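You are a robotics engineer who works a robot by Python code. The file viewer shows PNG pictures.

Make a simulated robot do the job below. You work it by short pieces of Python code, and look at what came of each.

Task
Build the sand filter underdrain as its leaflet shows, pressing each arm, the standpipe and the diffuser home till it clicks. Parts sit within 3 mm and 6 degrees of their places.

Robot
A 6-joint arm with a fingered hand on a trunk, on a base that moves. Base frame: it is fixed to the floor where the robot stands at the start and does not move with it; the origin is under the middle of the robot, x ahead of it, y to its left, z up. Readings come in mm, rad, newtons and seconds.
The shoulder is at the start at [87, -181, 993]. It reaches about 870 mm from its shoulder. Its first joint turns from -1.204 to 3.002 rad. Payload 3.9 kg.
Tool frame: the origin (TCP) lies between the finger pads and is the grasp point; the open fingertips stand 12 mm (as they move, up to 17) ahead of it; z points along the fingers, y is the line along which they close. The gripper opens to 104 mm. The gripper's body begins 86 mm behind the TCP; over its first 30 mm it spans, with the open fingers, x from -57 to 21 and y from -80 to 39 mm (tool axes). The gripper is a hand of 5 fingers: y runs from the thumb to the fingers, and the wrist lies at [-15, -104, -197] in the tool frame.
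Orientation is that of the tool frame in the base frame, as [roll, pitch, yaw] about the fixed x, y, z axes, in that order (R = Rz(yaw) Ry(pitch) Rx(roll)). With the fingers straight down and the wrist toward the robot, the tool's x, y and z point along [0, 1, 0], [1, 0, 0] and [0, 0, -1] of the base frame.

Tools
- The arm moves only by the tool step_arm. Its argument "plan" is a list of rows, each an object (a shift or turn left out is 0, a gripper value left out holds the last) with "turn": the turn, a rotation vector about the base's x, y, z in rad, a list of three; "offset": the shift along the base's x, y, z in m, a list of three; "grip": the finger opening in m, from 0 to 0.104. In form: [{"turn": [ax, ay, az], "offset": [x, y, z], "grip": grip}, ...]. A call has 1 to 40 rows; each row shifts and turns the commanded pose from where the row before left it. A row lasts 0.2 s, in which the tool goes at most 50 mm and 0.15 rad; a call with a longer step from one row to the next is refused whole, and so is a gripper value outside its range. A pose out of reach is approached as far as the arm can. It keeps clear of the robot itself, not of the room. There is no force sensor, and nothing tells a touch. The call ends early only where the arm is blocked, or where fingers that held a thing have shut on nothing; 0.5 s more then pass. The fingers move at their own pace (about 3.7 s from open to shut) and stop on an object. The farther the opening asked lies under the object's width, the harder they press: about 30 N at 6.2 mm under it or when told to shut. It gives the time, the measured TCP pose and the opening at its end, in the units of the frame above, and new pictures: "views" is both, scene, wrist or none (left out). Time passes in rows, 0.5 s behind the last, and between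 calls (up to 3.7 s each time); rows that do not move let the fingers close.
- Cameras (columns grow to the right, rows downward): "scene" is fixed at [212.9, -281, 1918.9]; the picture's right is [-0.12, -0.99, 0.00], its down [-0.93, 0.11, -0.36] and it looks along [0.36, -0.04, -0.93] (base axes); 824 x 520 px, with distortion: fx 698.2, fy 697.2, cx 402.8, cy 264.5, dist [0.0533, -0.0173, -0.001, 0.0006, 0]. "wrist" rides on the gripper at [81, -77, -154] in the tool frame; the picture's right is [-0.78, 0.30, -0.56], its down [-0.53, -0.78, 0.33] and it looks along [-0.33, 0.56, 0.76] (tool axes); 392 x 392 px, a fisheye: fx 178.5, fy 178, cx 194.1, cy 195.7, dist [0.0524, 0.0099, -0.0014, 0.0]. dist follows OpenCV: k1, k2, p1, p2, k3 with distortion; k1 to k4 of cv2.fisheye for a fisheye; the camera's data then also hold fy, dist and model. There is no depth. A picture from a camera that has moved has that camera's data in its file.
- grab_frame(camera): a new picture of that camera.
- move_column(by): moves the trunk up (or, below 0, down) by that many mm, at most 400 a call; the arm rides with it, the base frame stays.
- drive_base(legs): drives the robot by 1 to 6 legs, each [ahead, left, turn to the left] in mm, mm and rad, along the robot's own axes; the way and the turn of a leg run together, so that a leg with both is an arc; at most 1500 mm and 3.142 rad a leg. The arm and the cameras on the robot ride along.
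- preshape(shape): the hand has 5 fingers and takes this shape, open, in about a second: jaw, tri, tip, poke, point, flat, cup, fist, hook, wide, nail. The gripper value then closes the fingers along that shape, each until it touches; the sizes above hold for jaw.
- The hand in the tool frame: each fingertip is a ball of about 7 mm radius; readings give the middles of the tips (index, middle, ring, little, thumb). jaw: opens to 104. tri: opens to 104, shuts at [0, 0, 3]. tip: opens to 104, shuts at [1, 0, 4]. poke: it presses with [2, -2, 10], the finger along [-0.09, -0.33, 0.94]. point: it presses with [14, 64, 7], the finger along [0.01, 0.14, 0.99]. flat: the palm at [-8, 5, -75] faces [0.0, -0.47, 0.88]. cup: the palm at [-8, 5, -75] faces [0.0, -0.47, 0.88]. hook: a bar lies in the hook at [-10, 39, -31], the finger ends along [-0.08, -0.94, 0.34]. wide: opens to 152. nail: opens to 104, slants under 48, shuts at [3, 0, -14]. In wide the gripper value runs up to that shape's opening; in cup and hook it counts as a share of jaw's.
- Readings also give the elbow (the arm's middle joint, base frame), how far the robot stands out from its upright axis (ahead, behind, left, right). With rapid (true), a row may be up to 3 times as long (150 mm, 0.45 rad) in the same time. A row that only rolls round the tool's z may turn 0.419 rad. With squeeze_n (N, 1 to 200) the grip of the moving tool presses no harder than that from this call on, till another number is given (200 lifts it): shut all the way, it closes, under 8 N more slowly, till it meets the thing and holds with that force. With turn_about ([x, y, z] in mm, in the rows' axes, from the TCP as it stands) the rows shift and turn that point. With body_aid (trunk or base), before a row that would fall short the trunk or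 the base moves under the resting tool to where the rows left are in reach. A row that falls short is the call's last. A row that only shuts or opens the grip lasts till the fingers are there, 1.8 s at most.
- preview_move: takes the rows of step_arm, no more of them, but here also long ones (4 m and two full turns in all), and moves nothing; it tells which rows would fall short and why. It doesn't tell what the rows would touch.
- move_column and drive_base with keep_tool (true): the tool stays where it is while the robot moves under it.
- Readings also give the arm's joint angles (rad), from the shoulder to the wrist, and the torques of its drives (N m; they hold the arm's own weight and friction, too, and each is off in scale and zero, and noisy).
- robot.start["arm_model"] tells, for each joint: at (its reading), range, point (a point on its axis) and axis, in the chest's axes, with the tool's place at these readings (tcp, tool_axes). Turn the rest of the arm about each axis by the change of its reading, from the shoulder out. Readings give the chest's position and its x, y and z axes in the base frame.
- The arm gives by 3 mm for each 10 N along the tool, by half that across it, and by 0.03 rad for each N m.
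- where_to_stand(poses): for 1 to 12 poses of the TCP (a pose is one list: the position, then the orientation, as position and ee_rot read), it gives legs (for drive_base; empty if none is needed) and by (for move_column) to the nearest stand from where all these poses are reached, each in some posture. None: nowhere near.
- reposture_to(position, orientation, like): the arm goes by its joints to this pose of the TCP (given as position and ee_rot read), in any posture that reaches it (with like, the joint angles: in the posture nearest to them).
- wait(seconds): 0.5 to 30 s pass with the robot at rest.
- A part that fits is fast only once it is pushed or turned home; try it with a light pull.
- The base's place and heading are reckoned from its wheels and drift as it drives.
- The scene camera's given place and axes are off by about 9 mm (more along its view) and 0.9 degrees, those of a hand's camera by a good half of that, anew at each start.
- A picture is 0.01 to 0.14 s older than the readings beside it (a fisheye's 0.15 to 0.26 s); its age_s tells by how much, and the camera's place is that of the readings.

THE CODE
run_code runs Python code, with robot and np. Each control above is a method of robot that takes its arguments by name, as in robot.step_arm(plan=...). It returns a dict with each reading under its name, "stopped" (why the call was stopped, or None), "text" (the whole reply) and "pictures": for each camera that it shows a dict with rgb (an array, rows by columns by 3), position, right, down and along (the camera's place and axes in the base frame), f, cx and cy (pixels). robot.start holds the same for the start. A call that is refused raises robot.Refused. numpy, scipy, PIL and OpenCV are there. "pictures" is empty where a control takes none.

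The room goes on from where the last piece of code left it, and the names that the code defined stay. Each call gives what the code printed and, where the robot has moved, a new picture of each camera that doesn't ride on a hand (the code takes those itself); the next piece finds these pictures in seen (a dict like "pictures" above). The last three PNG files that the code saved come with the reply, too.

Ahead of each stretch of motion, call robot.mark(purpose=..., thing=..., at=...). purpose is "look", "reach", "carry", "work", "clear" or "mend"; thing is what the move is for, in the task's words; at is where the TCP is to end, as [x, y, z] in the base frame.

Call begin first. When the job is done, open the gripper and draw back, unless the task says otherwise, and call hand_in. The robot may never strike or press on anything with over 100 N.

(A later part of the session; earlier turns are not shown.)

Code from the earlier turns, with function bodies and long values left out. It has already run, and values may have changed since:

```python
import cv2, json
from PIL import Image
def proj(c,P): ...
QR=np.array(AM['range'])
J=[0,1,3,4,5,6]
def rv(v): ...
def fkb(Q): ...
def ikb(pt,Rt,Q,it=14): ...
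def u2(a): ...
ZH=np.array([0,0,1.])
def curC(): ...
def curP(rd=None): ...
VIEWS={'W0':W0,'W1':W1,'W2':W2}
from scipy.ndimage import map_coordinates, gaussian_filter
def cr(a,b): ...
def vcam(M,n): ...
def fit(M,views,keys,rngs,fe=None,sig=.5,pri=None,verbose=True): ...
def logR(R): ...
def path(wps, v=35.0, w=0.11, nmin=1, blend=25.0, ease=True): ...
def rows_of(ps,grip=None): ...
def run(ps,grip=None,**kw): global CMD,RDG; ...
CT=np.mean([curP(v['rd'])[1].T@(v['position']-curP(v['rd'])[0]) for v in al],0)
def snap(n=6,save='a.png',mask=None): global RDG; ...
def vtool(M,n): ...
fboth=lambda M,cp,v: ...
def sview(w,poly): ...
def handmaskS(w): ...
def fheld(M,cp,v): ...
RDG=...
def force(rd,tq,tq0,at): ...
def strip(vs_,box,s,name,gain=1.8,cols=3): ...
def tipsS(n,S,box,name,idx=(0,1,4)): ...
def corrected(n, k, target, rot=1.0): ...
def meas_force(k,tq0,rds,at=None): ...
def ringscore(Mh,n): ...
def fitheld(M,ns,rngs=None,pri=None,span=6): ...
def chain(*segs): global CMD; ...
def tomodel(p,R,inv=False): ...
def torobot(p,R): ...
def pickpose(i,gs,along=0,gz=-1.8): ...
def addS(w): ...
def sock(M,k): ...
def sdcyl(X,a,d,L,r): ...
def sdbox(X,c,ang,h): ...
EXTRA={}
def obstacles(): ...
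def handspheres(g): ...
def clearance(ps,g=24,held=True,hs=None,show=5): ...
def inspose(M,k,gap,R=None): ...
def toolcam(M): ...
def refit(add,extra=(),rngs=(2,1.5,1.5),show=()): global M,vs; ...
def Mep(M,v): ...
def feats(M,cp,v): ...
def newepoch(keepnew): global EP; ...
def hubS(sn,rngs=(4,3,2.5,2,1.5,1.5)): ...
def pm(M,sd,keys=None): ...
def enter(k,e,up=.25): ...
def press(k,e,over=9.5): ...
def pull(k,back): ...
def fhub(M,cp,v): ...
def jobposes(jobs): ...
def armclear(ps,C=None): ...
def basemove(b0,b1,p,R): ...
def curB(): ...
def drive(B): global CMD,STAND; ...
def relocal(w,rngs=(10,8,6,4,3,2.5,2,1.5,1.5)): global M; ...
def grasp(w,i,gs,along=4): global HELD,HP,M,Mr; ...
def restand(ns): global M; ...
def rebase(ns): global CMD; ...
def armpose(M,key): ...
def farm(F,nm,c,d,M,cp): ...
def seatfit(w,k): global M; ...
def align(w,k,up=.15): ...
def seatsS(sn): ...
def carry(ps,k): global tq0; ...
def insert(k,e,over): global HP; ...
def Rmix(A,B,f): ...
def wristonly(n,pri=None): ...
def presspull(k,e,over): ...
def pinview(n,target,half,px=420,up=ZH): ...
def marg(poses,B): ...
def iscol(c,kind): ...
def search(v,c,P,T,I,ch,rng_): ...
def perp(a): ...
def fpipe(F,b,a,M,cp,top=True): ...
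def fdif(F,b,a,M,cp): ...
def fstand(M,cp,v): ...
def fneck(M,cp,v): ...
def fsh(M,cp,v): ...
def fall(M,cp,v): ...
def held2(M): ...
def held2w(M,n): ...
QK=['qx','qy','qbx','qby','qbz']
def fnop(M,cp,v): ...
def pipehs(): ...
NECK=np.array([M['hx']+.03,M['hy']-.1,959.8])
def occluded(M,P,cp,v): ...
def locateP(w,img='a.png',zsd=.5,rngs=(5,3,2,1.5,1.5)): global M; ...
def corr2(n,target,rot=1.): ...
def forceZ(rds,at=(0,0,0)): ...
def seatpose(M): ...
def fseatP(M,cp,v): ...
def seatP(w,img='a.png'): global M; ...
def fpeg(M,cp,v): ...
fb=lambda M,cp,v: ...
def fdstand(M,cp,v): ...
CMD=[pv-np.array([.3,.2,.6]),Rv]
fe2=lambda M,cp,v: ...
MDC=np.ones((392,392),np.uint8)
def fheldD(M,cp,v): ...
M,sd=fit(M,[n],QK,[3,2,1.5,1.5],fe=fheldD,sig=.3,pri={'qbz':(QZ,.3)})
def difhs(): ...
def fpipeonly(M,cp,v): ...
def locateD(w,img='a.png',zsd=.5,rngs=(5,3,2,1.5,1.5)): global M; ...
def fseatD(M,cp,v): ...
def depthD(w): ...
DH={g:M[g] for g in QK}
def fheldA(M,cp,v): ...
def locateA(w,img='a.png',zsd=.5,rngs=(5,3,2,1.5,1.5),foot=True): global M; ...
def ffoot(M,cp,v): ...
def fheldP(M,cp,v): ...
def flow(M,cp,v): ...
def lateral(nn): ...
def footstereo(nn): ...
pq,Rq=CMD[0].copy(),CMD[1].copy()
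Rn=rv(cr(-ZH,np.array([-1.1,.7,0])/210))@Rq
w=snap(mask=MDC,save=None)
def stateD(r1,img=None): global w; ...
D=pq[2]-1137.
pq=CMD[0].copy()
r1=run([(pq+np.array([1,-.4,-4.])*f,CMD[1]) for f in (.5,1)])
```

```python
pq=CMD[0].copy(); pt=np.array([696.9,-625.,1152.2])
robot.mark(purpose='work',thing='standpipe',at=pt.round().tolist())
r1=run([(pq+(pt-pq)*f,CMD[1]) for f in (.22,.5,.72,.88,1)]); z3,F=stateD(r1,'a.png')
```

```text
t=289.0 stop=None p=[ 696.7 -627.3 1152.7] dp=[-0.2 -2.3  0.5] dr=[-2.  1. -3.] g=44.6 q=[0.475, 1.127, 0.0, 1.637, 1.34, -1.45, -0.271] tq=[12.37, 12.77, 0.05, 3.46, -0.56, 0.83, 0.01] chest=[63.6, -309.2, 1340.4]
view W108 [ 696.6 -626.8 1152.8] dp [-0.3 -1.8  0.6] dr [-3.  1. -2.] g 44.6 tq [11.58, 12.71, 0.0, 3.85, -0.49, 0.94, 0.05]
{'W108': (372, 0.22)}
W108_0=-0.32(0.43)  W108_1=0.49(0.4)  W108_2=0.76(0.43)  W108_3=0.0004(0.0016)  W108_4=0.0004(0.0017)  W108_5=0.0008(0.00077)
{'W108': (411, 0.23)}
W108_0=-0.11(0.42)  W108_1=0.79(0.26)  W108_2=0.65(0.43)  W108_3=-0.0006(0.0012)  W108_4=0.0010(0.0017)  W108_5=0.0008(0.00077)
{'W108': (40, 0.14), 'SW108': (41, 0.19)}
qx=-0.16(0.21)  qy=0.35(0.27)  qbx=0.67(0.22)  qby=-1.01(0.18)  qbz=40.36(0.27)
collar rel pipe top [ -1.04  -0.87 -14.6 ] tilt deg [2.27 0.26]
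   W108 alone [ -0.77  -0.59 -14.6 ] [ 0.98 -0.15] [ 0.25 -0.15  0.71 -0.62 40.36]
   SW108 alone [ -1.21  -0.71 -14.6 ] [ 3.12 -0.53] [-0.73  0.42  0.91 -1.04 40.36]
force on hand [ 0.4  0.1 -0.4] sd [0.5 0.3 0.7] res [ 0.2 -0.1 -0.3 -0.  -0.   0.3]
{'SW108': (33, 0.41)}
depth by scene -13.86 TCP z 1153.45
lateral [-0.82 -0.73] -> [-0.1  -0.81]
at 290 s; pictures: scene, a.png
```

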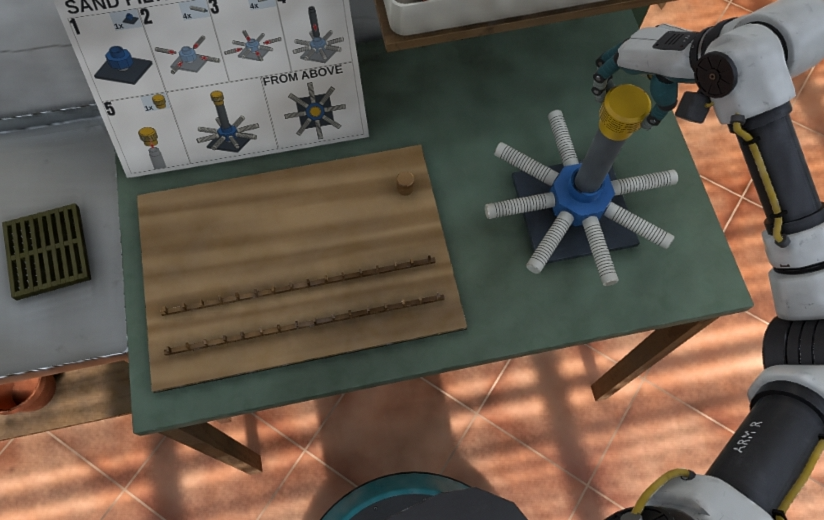

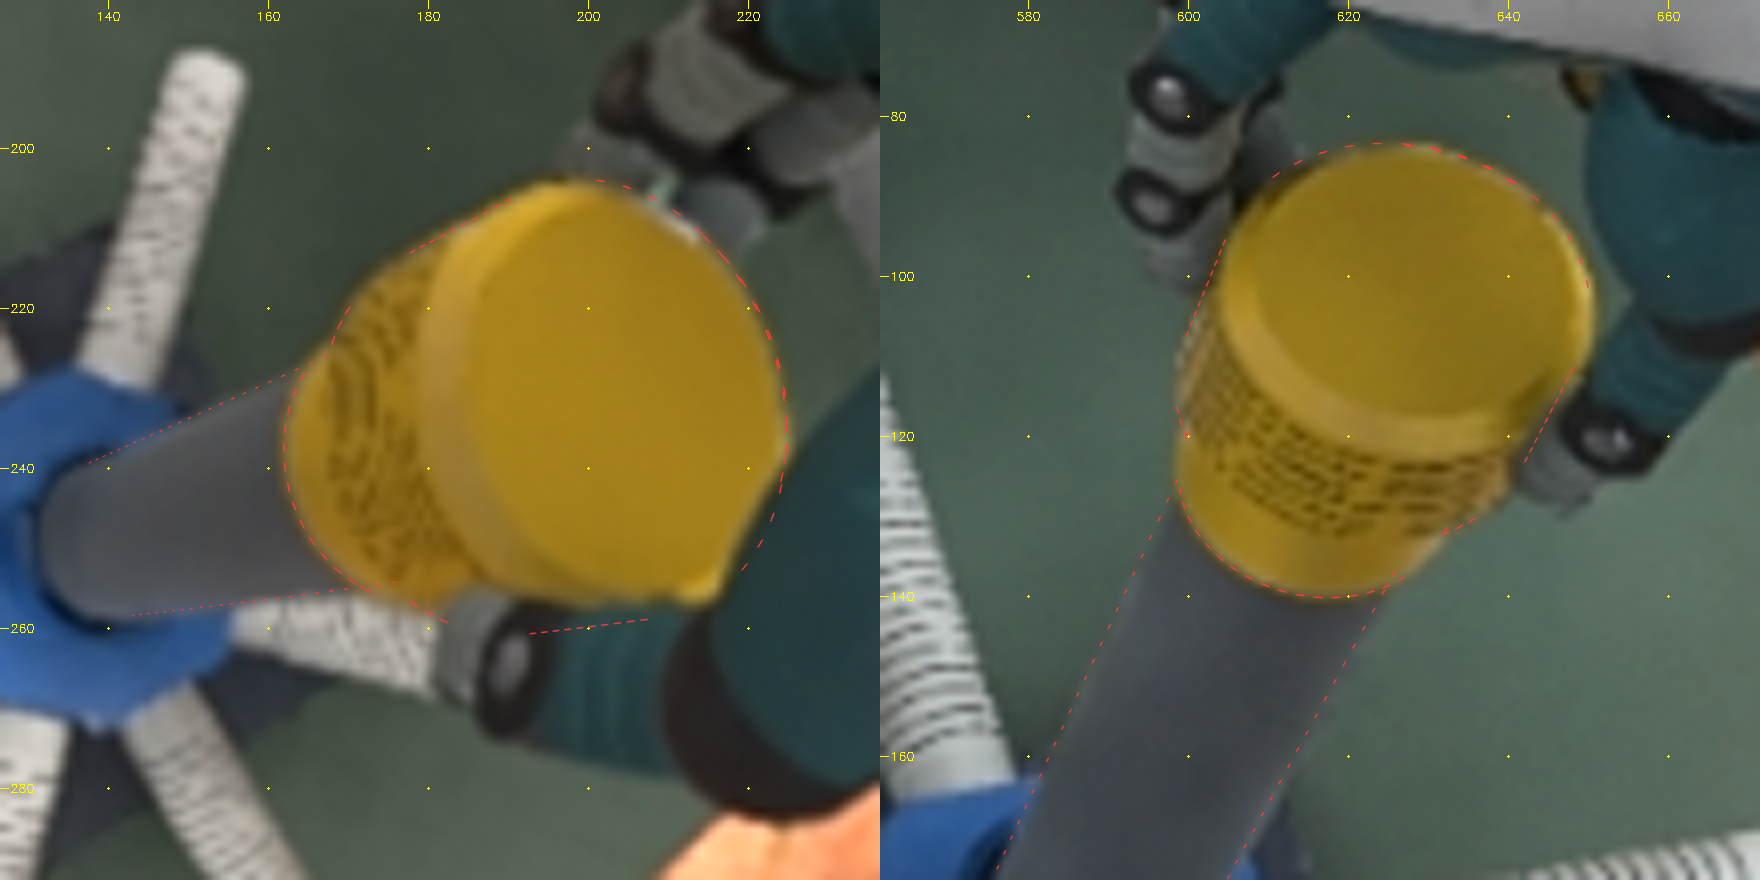

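```python
DH={g:M[g] for g in QK}; M.update(qx=0.,qy=-.1,qbx=0.,qby=-1.,qbz=209.); QZ=209.
pq=CMD[0].copy(); pn=pq+np.array([.2,.8,24.])
robot.mark(purpose='mend',thing='standpipe',at=pn.round().tolist())
r1=run([(pq+(pn-pq)*f,CMD[1]) for f in (.15,.45,.8,1)]); w=snap(mask=MDC,save=None); e,a=locateA(w,rngs=(3,2,1.5,1.5),zsd=.05); F=forceZ([r1,RDG]); xl=lateral(w['name']); ef=footstereo(w['name'])
```

```text
t=290.7 stop=None p=[ 696.6 -624.2 1176.9] dp=[-0.5  0.   0.7] dr=[-2.  1. -3.] g=44.3 q=[0.546, 1.114, 0.0, 1.637, 1.33, -1.52, -0.255] tq=[11.66, 12.84, 0.15, 4.19, -0.4, 1.05, 0.06] chest=[63.8, -309.1, 1340.4]
view W109 [ 696.6 -624.6 1176.9] dp [-0.5 -0.4  0.7] dr [-3.  1. -2.] g 44.4 tq [11.76, 12.63, 0.01, 3.82, -0.47, 1.0, 0.02]
{'W109': (365, 0.24)}
W109_0=-0.73(0.43)  W109_1=0.27(0.41)  W109_2=0.34(0.44)  W109_3=0.0002(0.0015)  W109_4=0.0014(0.0016)  W109_5=-0.0000(0.00082)
{'W109': (99, 0.33), 'SW109': (98, 0.38)}
qx=0.80(0.082)  qy=-0.94(0.096)  qbx=-2.34(0.11)  qby=-0.37(0.086)  qbz=209.01(0.049)
foot rel neck [ 0.54 -0.43  8.45] tilt deg [-0.61  0.44] axis at the fingers [-1.67  1.16]
   W109 alone [ 0.24 -0.23  8.45]
   SW109 alone [ 0.75 -0.65  8.45]
force on hand [ 0.1 -0.4 -0.6] sd [0.5 0.3 0.7] res [-0.8  0.3  0.5 -0.1  0.1  0.1]
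lateral [-0.54 -0.35] -> [ 0.22 -0.58]
foot by stereo [-0.11 -0.14 10.09] qbz 207.4
at 291 s; pictures: scene, a.png
```

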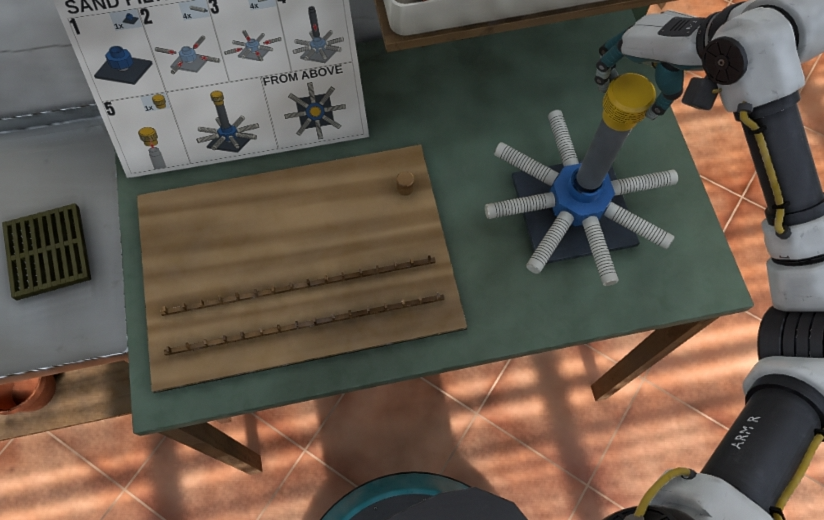

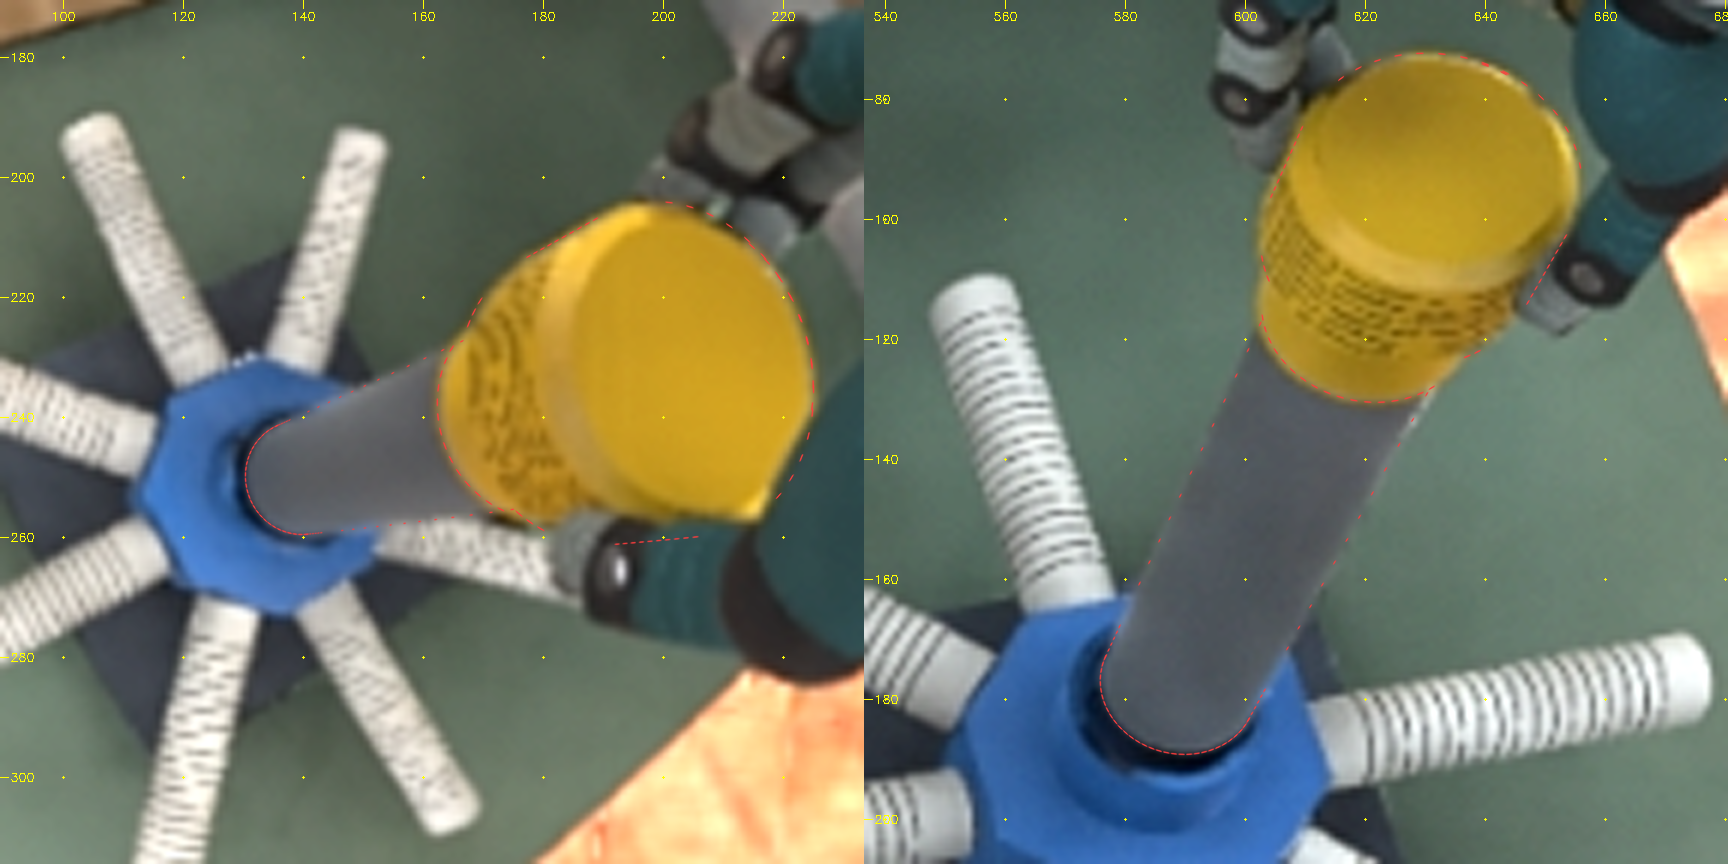

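```python
tqs=[r1['joint torques'],RDG['joint torques']]
pq=CMD[0]+np.array([-.1,.5,0])
robot.mark(purpose='mend',thing='standpipe',at=[696,-625,1146])
r1=run([(pq-ZH*x,CMD[1]) for x in (2,5.5,8.5,11,13.5)]); w=snap(mask=MDC,save=None); e,a=locateA(w,rngs=(2,1.5,1.5),zsd=1,foot=False,img=None); F=forceZ([r1,RDG]); lateral(w['name'])
if F[2]<2:
    tq0=np.mean(tqs+[r1['joint torques'],RDG['joint torques']],0)
    M.update(DH); QZ=40.4; pq=CMD[0]+np.array([.6,-.3,0]); D=pq[2]-1133.
    r1=run([(pq-ZH*x,CMD[1]) for x in (3,9,14,18,22,26,D)]); z1,F=stateD(r1)
```

```text
t=292.6 stop=None p=[ 696.6 -623.7 1164.4] dp=[-0.4  0.   1.7] dr=[-2.  1. -3.] g=44.0 q=[0.503, 1.119, 0.0, 1.642, 1.333, -1.48, -0.26] tq=[11.71, 12.21, 0.18, 3.41, -0.54, 1.04, -0.01] chest=[63.6, -309.2, 1340.4]
view W110 [ 697.  -623.8 1164. ] dp [-0.  -0.1  1.3] dr [-3.  0. -2.] g 44.0 tq [12.04, 12.66, 0.27, 3.81, -0.46, 0.96, 0.06]
{'W110': (368, 0.3)}
W110_0=-0.99(0.41)  W110_1=0.07(0.39)  W110_2=-0.37(0.42)  W110_3=0.0001(0.0015)  W110_4=0.0019(0.0016)  W110_5=0.0005(0.00079)
{'W110': (60, 0.21), 'SW110': (52, 0.4)}
qx=-0.08(0.17)  qy=-0.01(0.18)  qbx=1.02(0.55)  qby=-2.19(0.41)  qbz=210.38(0.24)
foot rel neck [-2.93  1.62 -6.56] tilt deg [0.71 0.03] axis at the fingers [-0.31  1.73]
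force on hand [-0.3 -0.2  0.2] sd [0.5 0.3 0.7] res [ 0.3 -0.1 -0.3 -0.  -0.   0.2]
lateral [-0.06  0.3 ] -> [ 0.82 -0.19]
t=295.0 stop=None p=[ 695.7 -624.6 1145.9] dp=[-1.9 -0.6 12.9] dr=[ -3. -10.  -8.] g=44.2 q=[0.447, 1.126, 0.0, 1.639, 1.332, -1.414, -0.276] tq=[1.23, 6.77, 0.06, 1.02, 0.39, -1.37, -0.11] chest=[59.7, -307.3, 1340.7]
view W111 [ 695.8 -624.8 1146.1] dp [-1.8 -0.8 13.1] dr [ -4. -11.  -7.] g 44.6 tq [1.65, 6.43, -0.04, 0.69, 0.42, -1.57, -0.13]
{'W111': (367, 0.27)}
W111_0=0.66(0.42)  W111_1=-0.33(0.39)  W111_2=-0.39(0.44)  W111_3=-0.0007(0.0016)  W111_4=-0.0004(0.0018)  W111_5=-0.0001(0.00078)
{'W111': (407, 0.29)}
W111_0=0.86(0.41)  W111_1=-0.43(0.26)  W111_2=-0.55(0.44)  W111_3=-0.0003(0.0012)  W111_4=0.0002(0.0017)  W111_5=-0.0001(0.00077)
{'W111': (39, 0.25), 'SW111': (37, 0.21)}
qx=-0.61(0.23)  qy=0.04(0.28)  qbx=0.42(0.23)  qby=-0.60(0.19)  qbz=39.07(0.3)
collar rel pipe top [  0.05  -0.01 -21.25] tilt deg [ 1.02 -0.57]
   W111 alone [  0.19  -0.28 -21.25] [ 0.69 -0.16] [-0.55 -0.02  0.12 -0.67 39.07]
   SW111 alone [ -0.23   0.38 -21.26] [ 1.67 -1.77] [-1.04 -0.11  0.89 -0.57 39.07]
force on hand [ 2.7 -1.1 20.6] sd [0.5 0.3 0.7] res [-0.6  1.   0.7  1.   0.1 -2.7]
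{'SW111': (33, 0.26)}
depth by scene -20.72 TCP z 1145.51
lateral [-0.43 -0.02] -> [ 0.78 -0.56]
at 296 s; pictures: scene
```

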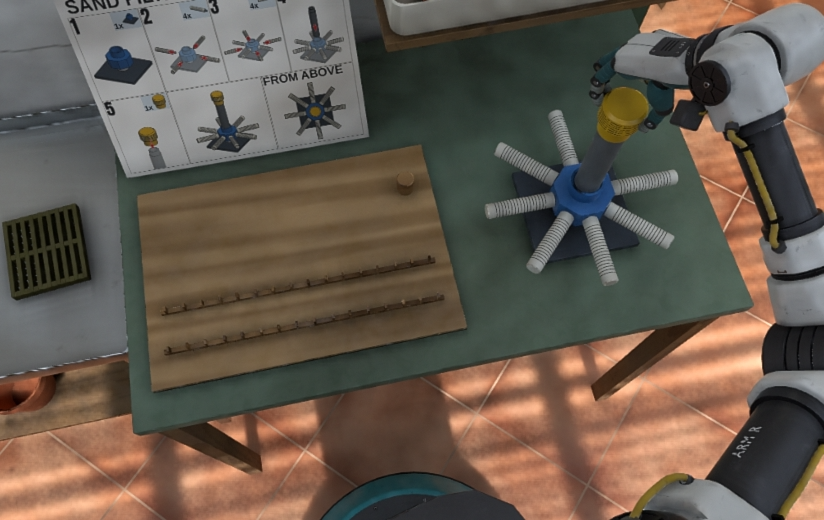

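```python
pq=CMD[0].copy(); pt=np.array([697.2,-624.3,1147.2])
robot.mark(purpose='work',thing='standpipe',at=[697,-624,1148])
r1=run([(pq+(pt-pq)*f,CMD[1]) for f in (.25,.55,.78,.92,1)]); z3,F=stateD(r1)
```

```text
t=296.8 stop=None p=[ 695.8 -624.5 1147.5] dp=[-1.4 -0.2  0.3] dr=[-2.  1. -3.] g=44.3 q=[0.459, 1.122, 0.0, 1.639, 1.335, -1.435, -0.272] tq=[12.18, 13.22, 0.02, 3.64, -0.43, 0.83, 0.02] chest=[62.0, -308.9, 1341.3]
view W112 [ 696.1 -624.7 1148. ] dp [-1.1 -0.4  0.8] dr [-3. -0. -2.] g 44.3 tq [11.25, 13.17, 0.19, 3.63, -0.46, 1.0, -0.01]
{'W112': (369, 0.22)}
W112_0=-0.38(0.42)  W112_1=0.16(0.39)  W112_2=-0.42(0.41)  W112_3=-0.0002(0.0016)  W112_4=0.0006(0.0017)  W112_5=0.0003(0.00077)
{'W112': (407, 0.24)}
W112_0=-0.18(0.41)  W112_1=0.09(0.28)  W112_2=-0.53(0.41)  W112_3=0.0001(0.0013)  W112_4=0.0012(0.0017)  W112_5=0.0003(0.00077)
{'W112': (38, 0.23), 'SW112': (39, 0.44)}
qx=-0.18(0.22)  qy=0.08(0.29)  qbx=0.09(0.23)  qby=-0.78(0.2)  qbz=39.89(0.31)
collar rel pipe top [ -1.05   0.28 -20.08] tilt deg [1.2  0.39]
   W112 alone [ -1.04   0.2  -20.08] [0.19 0.51] [ 0.25 -0.45  0.02 -0.82 39.89]
   SW112 alone [ -0.52   0.85 -20.08] [ 0.58 -1.38] [-0.77 -0.26  0.18 -0.   39.89]
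force on hand [ 0.7  0.3 -0.4] sd [0.5 0.3 0.7] res [-0.2  1.  -0.7  0.8  0.3 -1. ]
{'SW112': (34, 0.29)}
depth by scene -20.73 TCP z 1147.51
lateral [-0.58 -0.14] -> [ 0.78 -0.7 ]
at 297 s; pictures: scene
```

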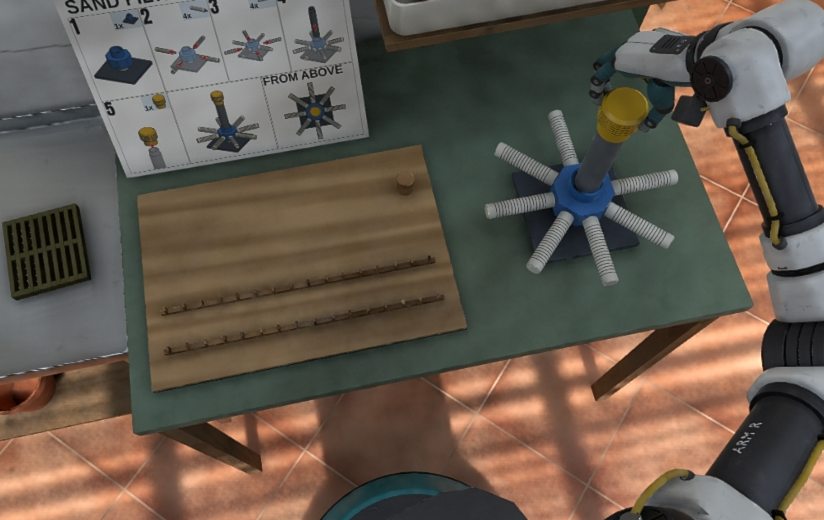

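```python
pq=CMD[0].copy()
r1=run([(pq+ZH*2.*f,CMD[1]) for f in (.5,1)]); z4,F=stateD(r1)
```

```text
t=297.9 stop=None p=[ 695.9 -623.6 1148.8] dp=[-1.3  0.7 -0.4] dr=[-2.  1. -3.] g=44.3 q=[0.466, 1.121, 0.0, 1.637, 1.333, -1.442, -0.272] tq=[12.2, 12.41, 0.13, 3.69, -0.58, 0.84, -0.01] chest=[62.0, -309.0, 1341.3]
view W113 [ 696.5 -623.9 1148.7] dp [-0.7  0.4 -0.5] dr [-3.  1. -2.] g 44.3 tq [11.72, 12.82, 0.29, 3.95, -0.49, 1.0, 0.04]
{'W113': (366, 0.24)}
W113_0=-0.09(0.42)  W113_1=-0.64(0.39)  W113_2=0.08(0.43)  W113_3=-0.0010(0.0016)  W113_4=0.0002(0.0017)  W113_5=-0.0002(0.00077)
{'W113': (407, 0.26)}
W113_0=0.06(0.41)  W113_1=-0.77(0.28)  W113_2=-0.01(0.43)  W113_3=-0.0005(0.0013)  W113_4=0.0006(0.0017)  W113_5=-0.0001(0.00077)
{'W113': (38, 0.17), 'SW113': (42, 0.2)}
qx=-0.45(0.21)  qy=0.47(0.27)  qbx=0.22(0.22)  qby=-0.81(0.18)  qbz=40.41(0.28)
collar rel pipe top [ -0.55   0.27 -19.39] tilt deg [2.02 0.36]
   W113 alone [ -0.43   0.16 -19.39] [1.1  0.54] [-0.09  0.08  0.06 -0.79 40.41]
   SW113 alone [ -0.63   0.71 -19.39] [ 2.69 -1.  ] [-1.1   0.44  0.61 -0.59 40.41]
force on hand [ 0.3  0.4 -0.1] sd [0.5 0.3 0.7] res [ 0.4 -0.5  0.3 -0.1 -0.2 -0.3]
{'SW113': (33, 0.27)}
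depth by scene -19.44 TCP z 1148.72
lateral [-0.34 -0.08] -> [ 0.46 -0.41]
at 298 s; pictures: scene
```

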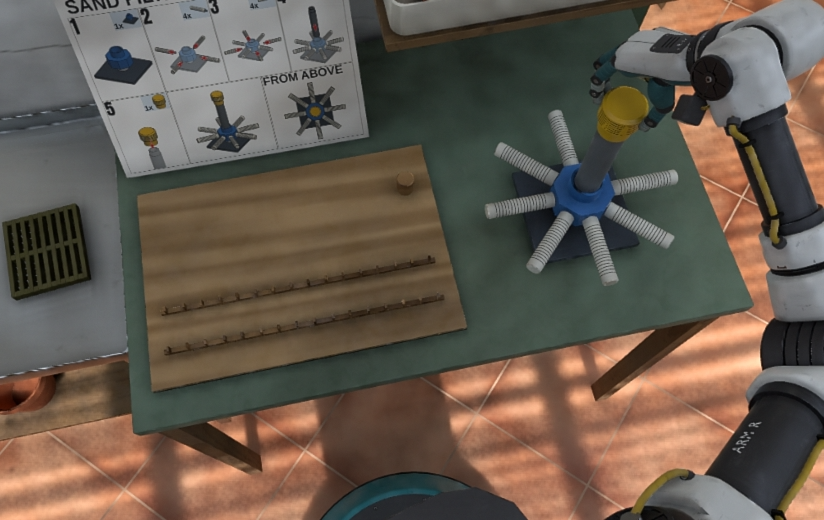

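```python
pq=CMD[0].copy()
r1=run([(pq+ZH*2.*f,CMD[1]) for f in (.5,1)]); z5,F=stateD(r1)
```

```text
t=299.2 stop=None p=[ 697.7 -622.4 1151. ] dp=[ 0.5  1.9 -0.2] dr=[-2.  1. -3.] g=43.9 q=[0.476, 1.115, 0.0, 1.639, 1.328, -1.454, -0.269] tq=[12.37, 12.5, 0.25, 4.05, -0.56, 0.88, 0.08] chest=[62.1, -309.0, 1341.3]
view W114 [ 697.7 -622.8 1151.4] dp [0.5 1.5 0.2] dr [-3.  0. -2.] g 43.9 tq [11.59, 12.61, 0.05, 3.64, -0.48, 0.96, 0.0]
{'W114': (366, 0.21)}
W114_0=-0.89(0.42)  W114_1=-0.49(0.4)  W114_2=0.54(0.43)  W114_3=-0.0009(0.0016)  W114_4=0.0005(0.0017)  W114_5=0.0001(0.00079)
{'W114': (407, 0.22)}
W114_0=-0.87(0.41)  W114_1=-0.96(0.29)  W114_2=0.47(0.42)  W114_3=0.0009(0.0013)  W114_4=0.0004(0.0017)  W114_5=0.0002(0.00078)
{'W114': (38, 0.2), 'SW114': (41, 0.14)}
qx=-1.51(0.2)  qy=1.23(0.26)  qbx=-0.51(0.22)  qby=-0.51(0.18)  qbz=41.33(0.27)
collar rel pipe top [  0.4    0.86 -17.18] tilt deg [2.73 0.3 ]
   W114 alone [  0.43   0.53 -17.19] [2.38 0.81] [-1.34  1.08 -0.79 -0.69 41.33]
   SW114 alone [  0.41   1.43 -17.18] [ 2.94 -1.23] [-2.03  1.   -0.08 -0.14 41.33]
force on hand [ 0.4  0.3 -0.2] sd [0.5 0.3 0.7] res [ 0.4 -0.6  0.2 -0.3 -0.2  0.3]
{'SW114': (32, 0.66)}
depth by scene -16.49 TCP z 1151.84
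lateral [-0.2   0.31] -> [ 1.12 -0.38]
at 300 s; pictures: scene
```

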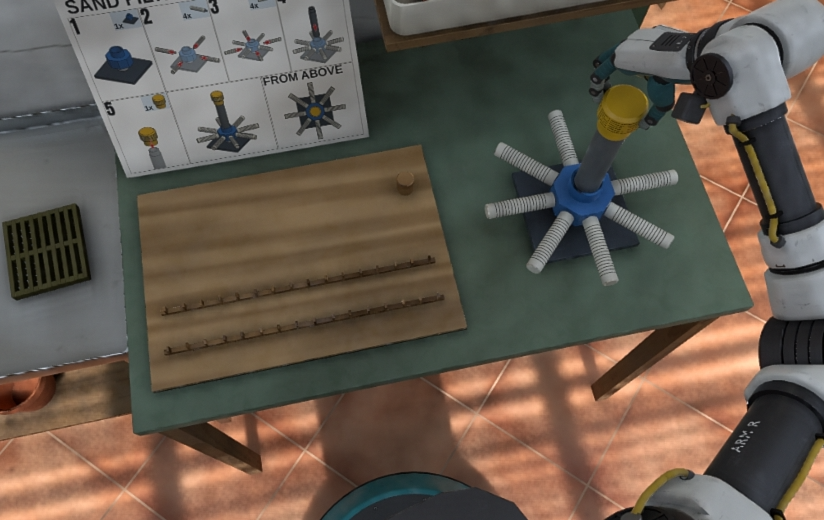

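```python
for nn in ('W86','W87','W88','W89','W90','W91','W92','W93','W94','W95','W96','W97','W98','W99','W106','W107','W108','W110','W111','W112','W113','W114'):
    v_='S'+nn
    if v_ not in VIEWS: addS(VIEWS[nn])
    VIEWS[v_]['cyl']=[]; cp=vcam(M,v_)['position']; r_=(NECK-cp)[:2]; r_/=np.linalg.norm(r_); l_=np.array([-r_[1],r_[0]])
    M1,sd=fit(dict(M,lx=0.,ly=0.),[v_],['lx','ly','PR'],[2,1.5,1.5],fe=flow,sig=.2,pri={'lx':(0,1.5),'ly':(0,1.5)},verbose=False); o=[l_@[M1['lx'],M1['ly']]]
    if int(nn[1:])>=97:
        M2,sd=fit(dict(M,ox=0.,oy=0.,oz=-20.7,oa=0.,ob=0.),[v_],['ox','oy'],[6,4,3,2,1.5,1.5],fe=fseatD,sig=.3,verbose=False); o+=[l_@[M2['ox'],M2['oy']+.3],r_@[M2['ox'],M2['oy']+.3]]
    elif 91<=int(nn[1:])<=94:
        M2,sd=fit(M,[v_],['tx_','ty_'],[2,1.5,1.5],fe=lambda M,cp,v:{'Pi':fseatP(M,cp,v)['Pi']},sig=.3,verbose=False); o+=[l_@[M2['tx_'],M2['ty_']],r_@[M2['tx_'],M2['ty_']]]
    VIEWS[v_]['cyl']=[(np.r_[NECK[:2],937.],ZH,260,30)]; Mh,_=fit(M,[v_],['hx','hy','ha'],[1.5,1.5],fe=fhub,verbose=False); VIEWS[v_]['cyl']=[]
    print(nn,np.round(o,2),'hub',np.round([Mh[k_]-M[k_] for k_ in('hx','hy','ha')],2),'cmd',VIEWS[nn]['cmd'][0].round(1),'tcp',curP(VIEWS[nn]['rd'])[0].round(1))
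# unrolled near side of the pipe, contrast stretched
ims=[]
for v_ in ('SW91','SW96','SW98','SW100','SW107','SW108','SW112','SW114'):
    c=vcam(M,v_); an=np.radians(146+np.linspace(-60,60,150)); zz=np.linspace(1105,965,700)
    P=np.stack(np.broadcast_arrays(NECK[0]+20*np.cos(an)[None],NECK[1]+20*np.sin(an)[None],zz[:,None]),-1); uv=proj(c,P.reshape(-1,3)).reshape(700,150,2).astype(np.float32)
    g=cv2.remap(VIEWS[v_]['rgbf'].mean(2).astype(np.float32),uv[...,0],uv[...,1],cv2.INTER_CUBIC); g=gaussian_filter(g,5); g=g-gaussian_filter(g,(60,1)); ims.append(np.clip(128+g*45,0,255).astype(np.uint8)); ims.append(np.zeros((700,4),np.uint8))
Image.fromarray(np.hstack(ims)).save('a.png')
```

```text
W86 [0.77] hub [ 0.04 -0.03  0.  ] cmd [ 694.6 -622.1 1117.3] tcp [ 694.5 -621.7 1118. ]
W87 [0.52] hub [ 0.04 -0.03  0.01] cmd [ 694.6 -622.1 1090.2] tcp [ 695.4 -621.6 1096.9]
W88 [0.32] hub [ 0.04 -0.03  0.01] cmd [ 696.6 -622.8 1086.7] tcp [ 696.  -623.  1096.7]
W89 [0.1] hub [ 0.04 -0.03  0.  ] cmd [ 694.  -621.8 1100.2] tcp [ 695.4 -622.9 1097.5]
W90 [0.1] hub [ 0.04 -0.03  0.01] cmd [ 695.5 -623.2 1102.8] tcp [ 695.3 -623.8 1099.1]
W91 [ 0.26  0.29 -0.08] hub [ 0.05 -0.04  0.  ] cmd [ 755.  -229.9  945. ] tcp [ 755.8 -229.   946.4]
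W92 [ 0.31  0.31 -0.08] hub [ 0.04 -0.04  0.  ] cmd [ 751.6 -167.9  945. ] tcp [ 751.6 -165.1  946.3]
W93 [ 0.32  0.31 -0.08] hub [ 0.04 -0.04 -0.  ] cmd [ 751.3 -164.5  907. ] tcp [ 751.1 -162.1  905.6]
W94 [ 0.31  0.31 -0.09] hub [ 0.04 -0.04 -0.  ] cmd [ 751.3 -166.7  907. ] tcp [ 752.3 -164.9  907.4]
W95 [0.26] hub [ 0.04 -0.04  0.  ] cmd [ 696.1 -625.  1175.6] tcp [ 695.4 -626.  1175.9]
W96 [0.29] hub [ 0.04 -0.04  0.  ] cmd [ 696.2 -625.1 1164.1] tcp [ 696.8 -625.6 1164.2]
W97 [ 0.07  0.18 -0.19] hub [ 0.04 -0.03  0.  ] cmd [ 696.6 -624.8 1141.3] tcp [ 697.  -625.7 1147. ]
W98 [ 0.06  0.23 -0.13] hub [ 0.04 -0.04  0.  ] cmd [ 696.9 -625.1 1136.8] tcp [ 696.4 -626.1 1146.1]
W99 [0.96 1.47 1.13] hub [ 0.04 -0.04 -0.  ] cmd [ 696.6 -624.8 1152.1] tcp [ 696.4 -624.8 1150.2]
W106 [-0.    0.17 -0.25] hub [ 0.04 -0.03 -0.  ] cmd [ 697.1 -625.  1137. ] tcp [ 696.8 -625.2 1146.4]
W107 [ 0.07  0.22 -0.16] hub [ 0.04 -0.03 -0.  ] cmd [ 698.1 -625.4 1133. ] tcp [ 697.2 -625.1 1146.2]
W108 [-0.61 -0.54  4.45] hub [ 0.03 -0.03 -0.  ] cmd [ 696.9 -625.  1152.2] tcp [ 696.6 -626.8 1152.8]
W110 [0.42 1.6  9.62] hub [ 0.04 -0.03 -0.  ] cmd [ 697.  -623.7 1162.7] tcp [ 697.  -623.8 1164. ]
W111 [ 0.1   0.32 -0.21] hub [ 0.03 -0.03  0.  ] cmd [ 697.6 -624.  1133. ] tcp [ 695.8 -624.8 1146.1]
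W112 [-0.02  0.34 -0.22] hub [ 0.03 -0.03  0.  ] cmd [ 697.2 -624.3 1147.2] tcp [ 696.1 -624.7 1148. ]
W113 [0.04 0.67 0.69] hub [ 0.03 -0.03 -0.  ] cmd [ 697.2 -624.3 1149.2] tcp [ 696.5 -623.9 1148.7]
W114 [0.43 1.97 3.08] hub [ 0.03 -0.03 -0.  ] cmd [ 697.2 -624.3 1151.2] tcp [ 697.7 -622.8 1151.4]
at 300 s; pictures: a.png
```

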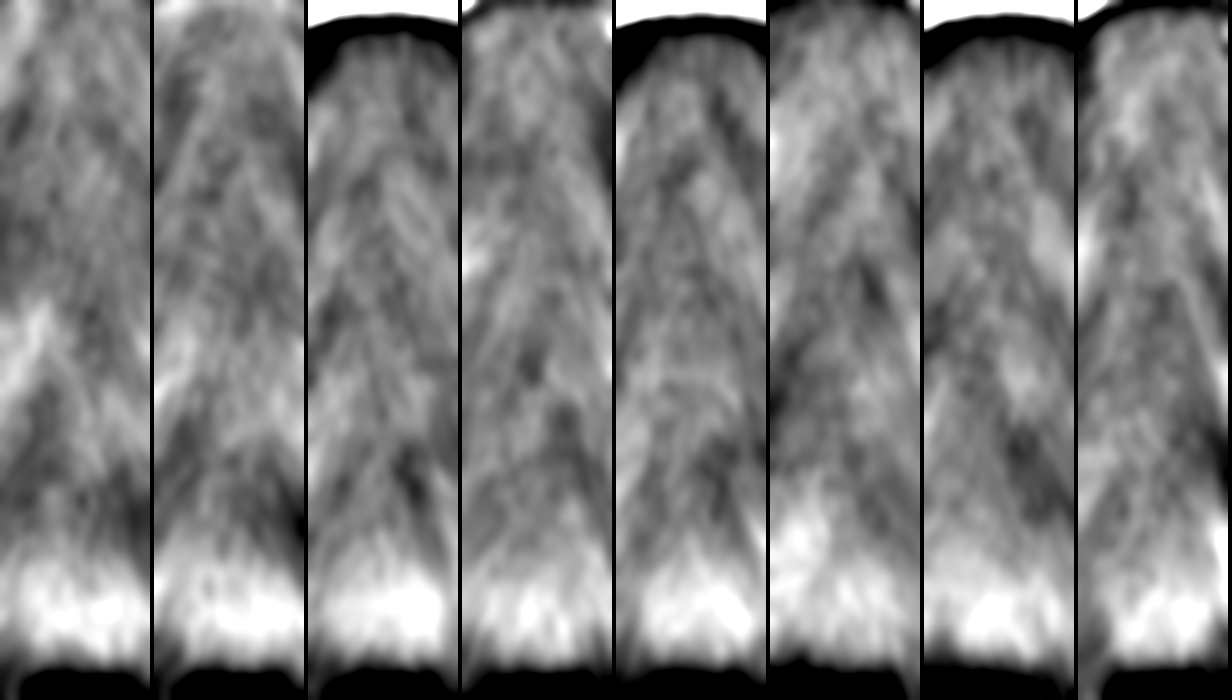

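```python
def Rside(az,dip=0):
    z=u2(az)*np.cos(np.radians(dip))-ZH*np.sin(np.radians(dip)); y=u2(az-90); return np.array([cr(y,z),y,z]).T
def track(ps,q=None):
    q=np.array(RDG['joint angles'])[J] if q is None else q; Cp,CR=curC(); out=[]
    for p,R in ps:
        Q,ok=ikb(((p-Cp)@CR)[None],(CR.T@R)[None],q[None]); q=Q[0]; out.append(np.r_[min((q-QR[J,0]).min(),(QR[J,1]-q).min()) if ok[0] else -1,q])
    return np.array(out)
for az in (20,35,50,65,80,95):
    pgs,Rgs=torobot(np.r_[NECK[:2],1055.],Rside(az)); ps=path([(CMD[0]+ZH*40,CMD[1]),(pgs-Rgs[:,2]*60,Rgs),(pgs,Rgs)]); T_=track(ps)
    _,_,pts,axs=fkb(T_[-1:,1:]); C_=curC(); pts=pts[0]@C_[1].T+C_[0]
    print(az,'turn',np.degrees(np.linalg.norm(logR(Rgs@CMD[1].T))).round(),'min margin',T_[:,0].min().round(2),'end',T_[-1].round(2),'elbow',pts[2].round(),'wrist',pts[4].round(),'cam',(pgs+Rgs@CT).round())
```

```text
20 turn 132.0 min margin -1.0 end [-0.29 -1.45  2.19  1.67 -0.33 -1.56 -1.67] elbow [ 421. -663. 1336.] wrist [ 476. -593. 1040.] cam [ 526. -604. 1136.]
35 turn 123.0 min margin -1.0 end [ 0.82 -0.33  0.94  1.43 -1.62 -0.47 -2.06] elbow [ 201. -732. 1148.] wrist [ 475. -651. 1040.] cam [ 526. -649. 1136.]
50 turn 114.0 min margin -1.0 end [ 0.56 -0.32  1.11  1.32 -2.3  -0.45 -1.24] elbow [ 228. -754. 1193.] wrist [ 489. -707. 1040.] cam [ 538. -692. 1136.]
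65 turn 107.0 min margin -0.27 end [-0.14 -0.17  1.13  1.2  -3.   -0.6  -0.59] elbow [ 250. -749. 1196.] wrist [ 517. -758. 1040.] cam [ 561. -731. 1136.]
80 turn 100.0 min margin 0.1 end [ 0.1   0.12  1.03  0.95  2.77 -0.98 -0.25] elbow [ 287. -721. 1176.] wrist [ 557. -800. 1040.] cam [ 592. -762. 1136.]
95 turn 95.0 min margin -1.0 end [-1.    0.71  0.89  0.32  2.24 -1.59 -0.24] elbow [ 382. -661. 1202.] wrist [ 605. -818. 1042.] cam [ 631. -785. 1136.]
at 300 s; pictures: none, as the robot has not moved
```

```python
qc=np.array(RDG['joint angles'])[J]; Cp,CR=curC(); rg=np.random.default_rng(0)
def sols(p,R):
    Q0=np.c_[rg.uniform(-.5,.8,40),rg.uniform(.5,1.4,40),rg.uniform(1,2,40),rg.uniform(-3,3,40),rg.uniform(-1.8,1.8,40),rg.uniform(-3,3,40)]
    Q,ok=ikb(np.tile((p-Cp)@CR,(40,1)),np.tile(CR.T@R,(40,1,1)),Q0,it=30); out=[]
    for q in Q[ok]:
        m=min((q-QR[J,0]).min(),(QR[J,1]-q).min())
        if m>0 and q[1]<1.6 and not any(np.abs(q-o[1:]).max()<.1 for o in out): out.append(np.r_[m,q])
    return sorted(out,key=lambda o:np.abs(o[1:]-qc).max())
for dip in (0,20,35):
  for az in (0,20,40,60,70,80,90,100):
    pgs,Rgs=torobot(np.r_[NECK[:2],1058.],Rside(az,dip)); S_=sols(pgs,Rgs)
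    print(dip,az,'turn',np.degrees(np.linalg.norm(logR(Rgs@CMD[1].T))).round(),[s_.round(2).tolist() for s_ in S_])
```

```text
0 0 turn 145.0 [[0.55, -0.1, 0.67, 1.89, 2.31, 1.17, -0.17]]
0 20 turn 132.0 [[0.46, -0.28, 0.95, 1.89, 2.4, 0.88, 0.11], [0.32, -0.25, 0.71, 1.54, -1.23, -0.65, -2.68]]
0 40 turn 120.0 [[0.71, -0.4, 1.12, 1.8, 2.11, 0.56, 0.58], [0.8, -0.35, 1.02, 1.4, -1.81, -0.45, -1.8]]
0 60 turn 109.0 [[0.88, -0.27, 0.9, 1.43, 0.42, 0.41, 2.06], [0.1, -0.24, 1.15, 1.25, -2.76, -0.52, -0.78]]
0 70 turn 104.0 [[0.47, -0.09, 0.86, 1.1, -0.15, 0.73, 2.54]]
0 80 turn 100.0 [[0.09, 0.11, 1.04, 0.96, 2.77, -0.97, -0.25], [0.32, 0.15, 0.82, 0.76, -0.44, 1.09, 2.69]]
0 90 turn 96.0 [[0.41, 0.44, 0.94, 0.62, 2.45, -1.34, -0.19], [0.0, 0.66, 0.78, 0.04, -0.86, 1.58, 2.57]]
0 100 turn 94.0 []
20 0 turn 139.0 [[0.08, -0.04, 0.85, 1.96, 2.78, 1.37, -0.5], [0.35, -0.03, 0.46, 1.74, -0.74, -1.13, 2.65]]
20 20 turn 124.0 [[0.21, -0.26, 0.77, 1.8, -0.54, -0.81, 2.79]]
20 40 turn 109.0 [[0.16, -0.55, 1.54, 1.88, 2.7, 0.64, 0.28], [0.29, -0.5, 1.18, 1.61, -0.93, -0.38, -2.71]]
20 60 turn 95.0 [[0.49, -0.66, 1.55, 1.74, 1.84, 0.4, 1.01], [0.3, -0.43, 1.44, 1.41, -2.56, -0.28, -0.93]]
20 70 turn 89.0 [[0.38, -0.25, 1.07, 1.29, -0.28, 0.47, 2.63]]
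20 80 turn 84.0 [[0.27, -0.06, 1.23, 1.26, 2.59, -0.68, -0.14], [0.25, -0.01, 0.99, 1.01, -0.6, 0.85, 2.75]]
20 90 turn 79.0 [[0.53, 0.2, 1.1, 1.05, 2.33, -1.04, -0.11], [0.28, 0.28, 0.92, 0.68, -0.85, 1.22, 2.72]]
20 100 turn 75.0 [[0.57, 0.57, 0.96, 0.69, 2.06, -1.43, -0.2]]
35 0 turn 136.0 [[0.64, 0.08, 0.47, 1.8, -0.51, -1.37, 2.3]]
35 20 turn 119.0 [[0.6, -0.17, 0.79, 1.91, -0.19, -1.07, 2.36]]
35 40 turn 102.0 []
35 60 turn 87.0 []
35 70 turn 79.0 [[0.58, -0.57, 1.43, 1.6, 0.56, 0.14, 1.97], [0.16, -0.36, 1.25, 1.38, -0.5, 0.33, 2.84]]
35 80 turn 73.0 [[0.55, -0.19, 1.38, 1.48, 2.31, -0.48, 0.11], [0.12, -0.1, 1.12, 1.14, -0.8, 0.71, 2.89]]
35 90 turn 67.0 [[0.73, 0.08, 1.2, 1.3, 2.14, -0.86, 0.03], [0.21, 0.17, 1.02, 0.9, -0.98, 1.05, 2.79]]
35 100 turn 62.0 [[0.79, 0.36, 1.06, 1.06, 1.98, -1.22, -0.1], [0.36, 0.47, 0.94, 0.59, -1.2, 1.36, 2.64]]
at 300 s; pictures: none, as the robot has not moved
```

```python
EXTRA['cap']=lambda X:np.minimum(sdcyl(X,np.r_[NECK[:2],1107.],ZH,55,23),sdcyl(X,np.r_[NECK[:2],1130.],ZH,32,29.5))
pgs,Rgs=torobot(np.r_[NECK[:2],1038.],Rside(90,10)); pgs=pgs+Rgs[:,2]*.5-Rgs[:,1]*.3; print(pgs)
rel=(np.array([697.0,-625.,1146.6]),CMD[1]); keep=CMD; CMD=list(rel)
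ps=chain(([(rel[0]+np.array([15,-20,2.]),Rmix(rel[1],Rgs,.1)),(rel[0]+np.array([20,-48,-35.]),Rmix(rel[1],Rgs,.5)),(pgs+np.array([4,-42,22.]),Rmix(rel[1],Rgs,.9)),(pgs+np.array([0,-30,3.]),Rgs)],dict(v=16,w=.11,blend=12)))
ps2=[(pgs+np.array([0,-30,3.])*f,Rgs) for f in (.7,.35,.1,0)]
print(len(ps)); clearance(ps,g=78,held=False); clearance(ps+ps2,g=60,held=False); T_=track(ps+ps2+[(pgs+ZH*50,Rgs),(pgs-ZH*15,Rgs)]); print(T_.round(2)[::2]); print(robot.preview_move(plan=rows_of(ps+ps2+[(pgs+ZH*50,Rgs),(pgs-ZH*15,Rgs)]))['text'])
_,_,pts,axs=fkb(T_[:,1:]); print((pts@CR.T+Cp)[::3,4].round())
CMD=keep
```

```text
[ 696.008 -625.03  1037.913]
16
  hand-cap:  [ 6  7 11 13 14 17 20 24 28 31 31 32 35 40 46 53]
  hand-seatedpipe:  [19 20 23 24 25 26 29 33 33 32 30 30 29 28 25 23]
  hand-cap:  [-3 -1  2  5  7  9 13 18 22 25 25 27 30 36 43 50 53 53 54 54]
  hand-seatedpipe:  [12 13 16 17 18 19 22 26 28 26 25 24 23 21 17 15 11  8  7  7]
[[ 0.55  0.51  1.09  1.55  1.35 -1.45 -0.31]
 [ 0.53  0.6   1.07  1.34  1.44 -1.47 -0.34]
 [ 0.55  0.62  1.07  1.18  1.57 -1.45 -0.34]
 [ 0.54  0.68  1.05  0.98  1.66 -1.46 -0.35]
 [ 0.54  0.71  1.03  0.79  1.76 -1.47 -0.36]
 [ 0.55  0.69  1.02  0.67  1.89 -1.45 -0.34]
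 [ 0.48  0.69  1.    0.51  2.   -1.46 -0.33]
 [ 0.37  0.66  0.96  0.41  2.14 -1.45 -0.31]
 [ 0.54  0.49  0.96  0.58  2.29 -1.35 -0.24]
 [ 0.5   0.38  0.97  0.74  2.36 -1.24 -0.21]
 [ 0.38  0.24  1.09  0.98  2.49 -1.11 -0.1 ]]
every row is in reach
fingertips at the last pose, as now bent (base frame): [[726.0, -619.0, 1036.0], [726.0, -622.0, 1018.0], [691.0, -693.0, 1015.0], [689.0, -700.0, 1004.0], [661.0, -621.0, 1026.0]]
[[ 632. -717. 1342.]
 [ 649. -780. 1310.]
 [ 650. -829. 1259.]
 [ 636. -857. 1195.]
 [ 612. -865. 1124.]
 [ 590. -851. 1060.]
 [ 590. -824. 1058.]
 [ 590. -821. 1042.]]
at 300 s; pictures: scene
```

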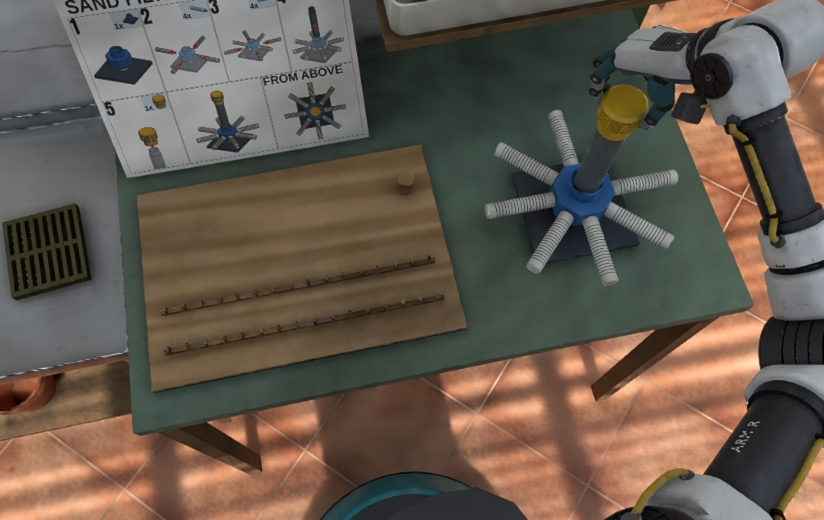

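```python
Wp=(pts@CR.T+Cp)[:,4]+[0,-50,0]; ims=[]
for n_ in ('W60','W63','W0'):
    im=np.clip(VIEWS[n_]['rgb']*1.3,0,255).astype(np.uint8).copy(); im=cv2.resize(im,None,fx=1.6,fy=1.6,interpolation=cv2.INTER_CUBIC)
    for uv in proj(vcam(M,n_),Wp): cv2.circle(im,(int(uv[0]*1.6),int(uv[1]*1.6)),3,(255,0,0),-1)
    ims.append(im)
Image.fromarray(np.hstack(ims)).save('a.png'); print(proj(vcam(M,'S0'),Wp)[::3].round())
```

```text
[[840.  39.]
 [878.  40.]
 [892.  66.]
 [884. 107.]
 [861. 154.]
 [828. 195.]
 [806. 197.]
 [798. 203.]]
at 300 s; pictures: a.png
```

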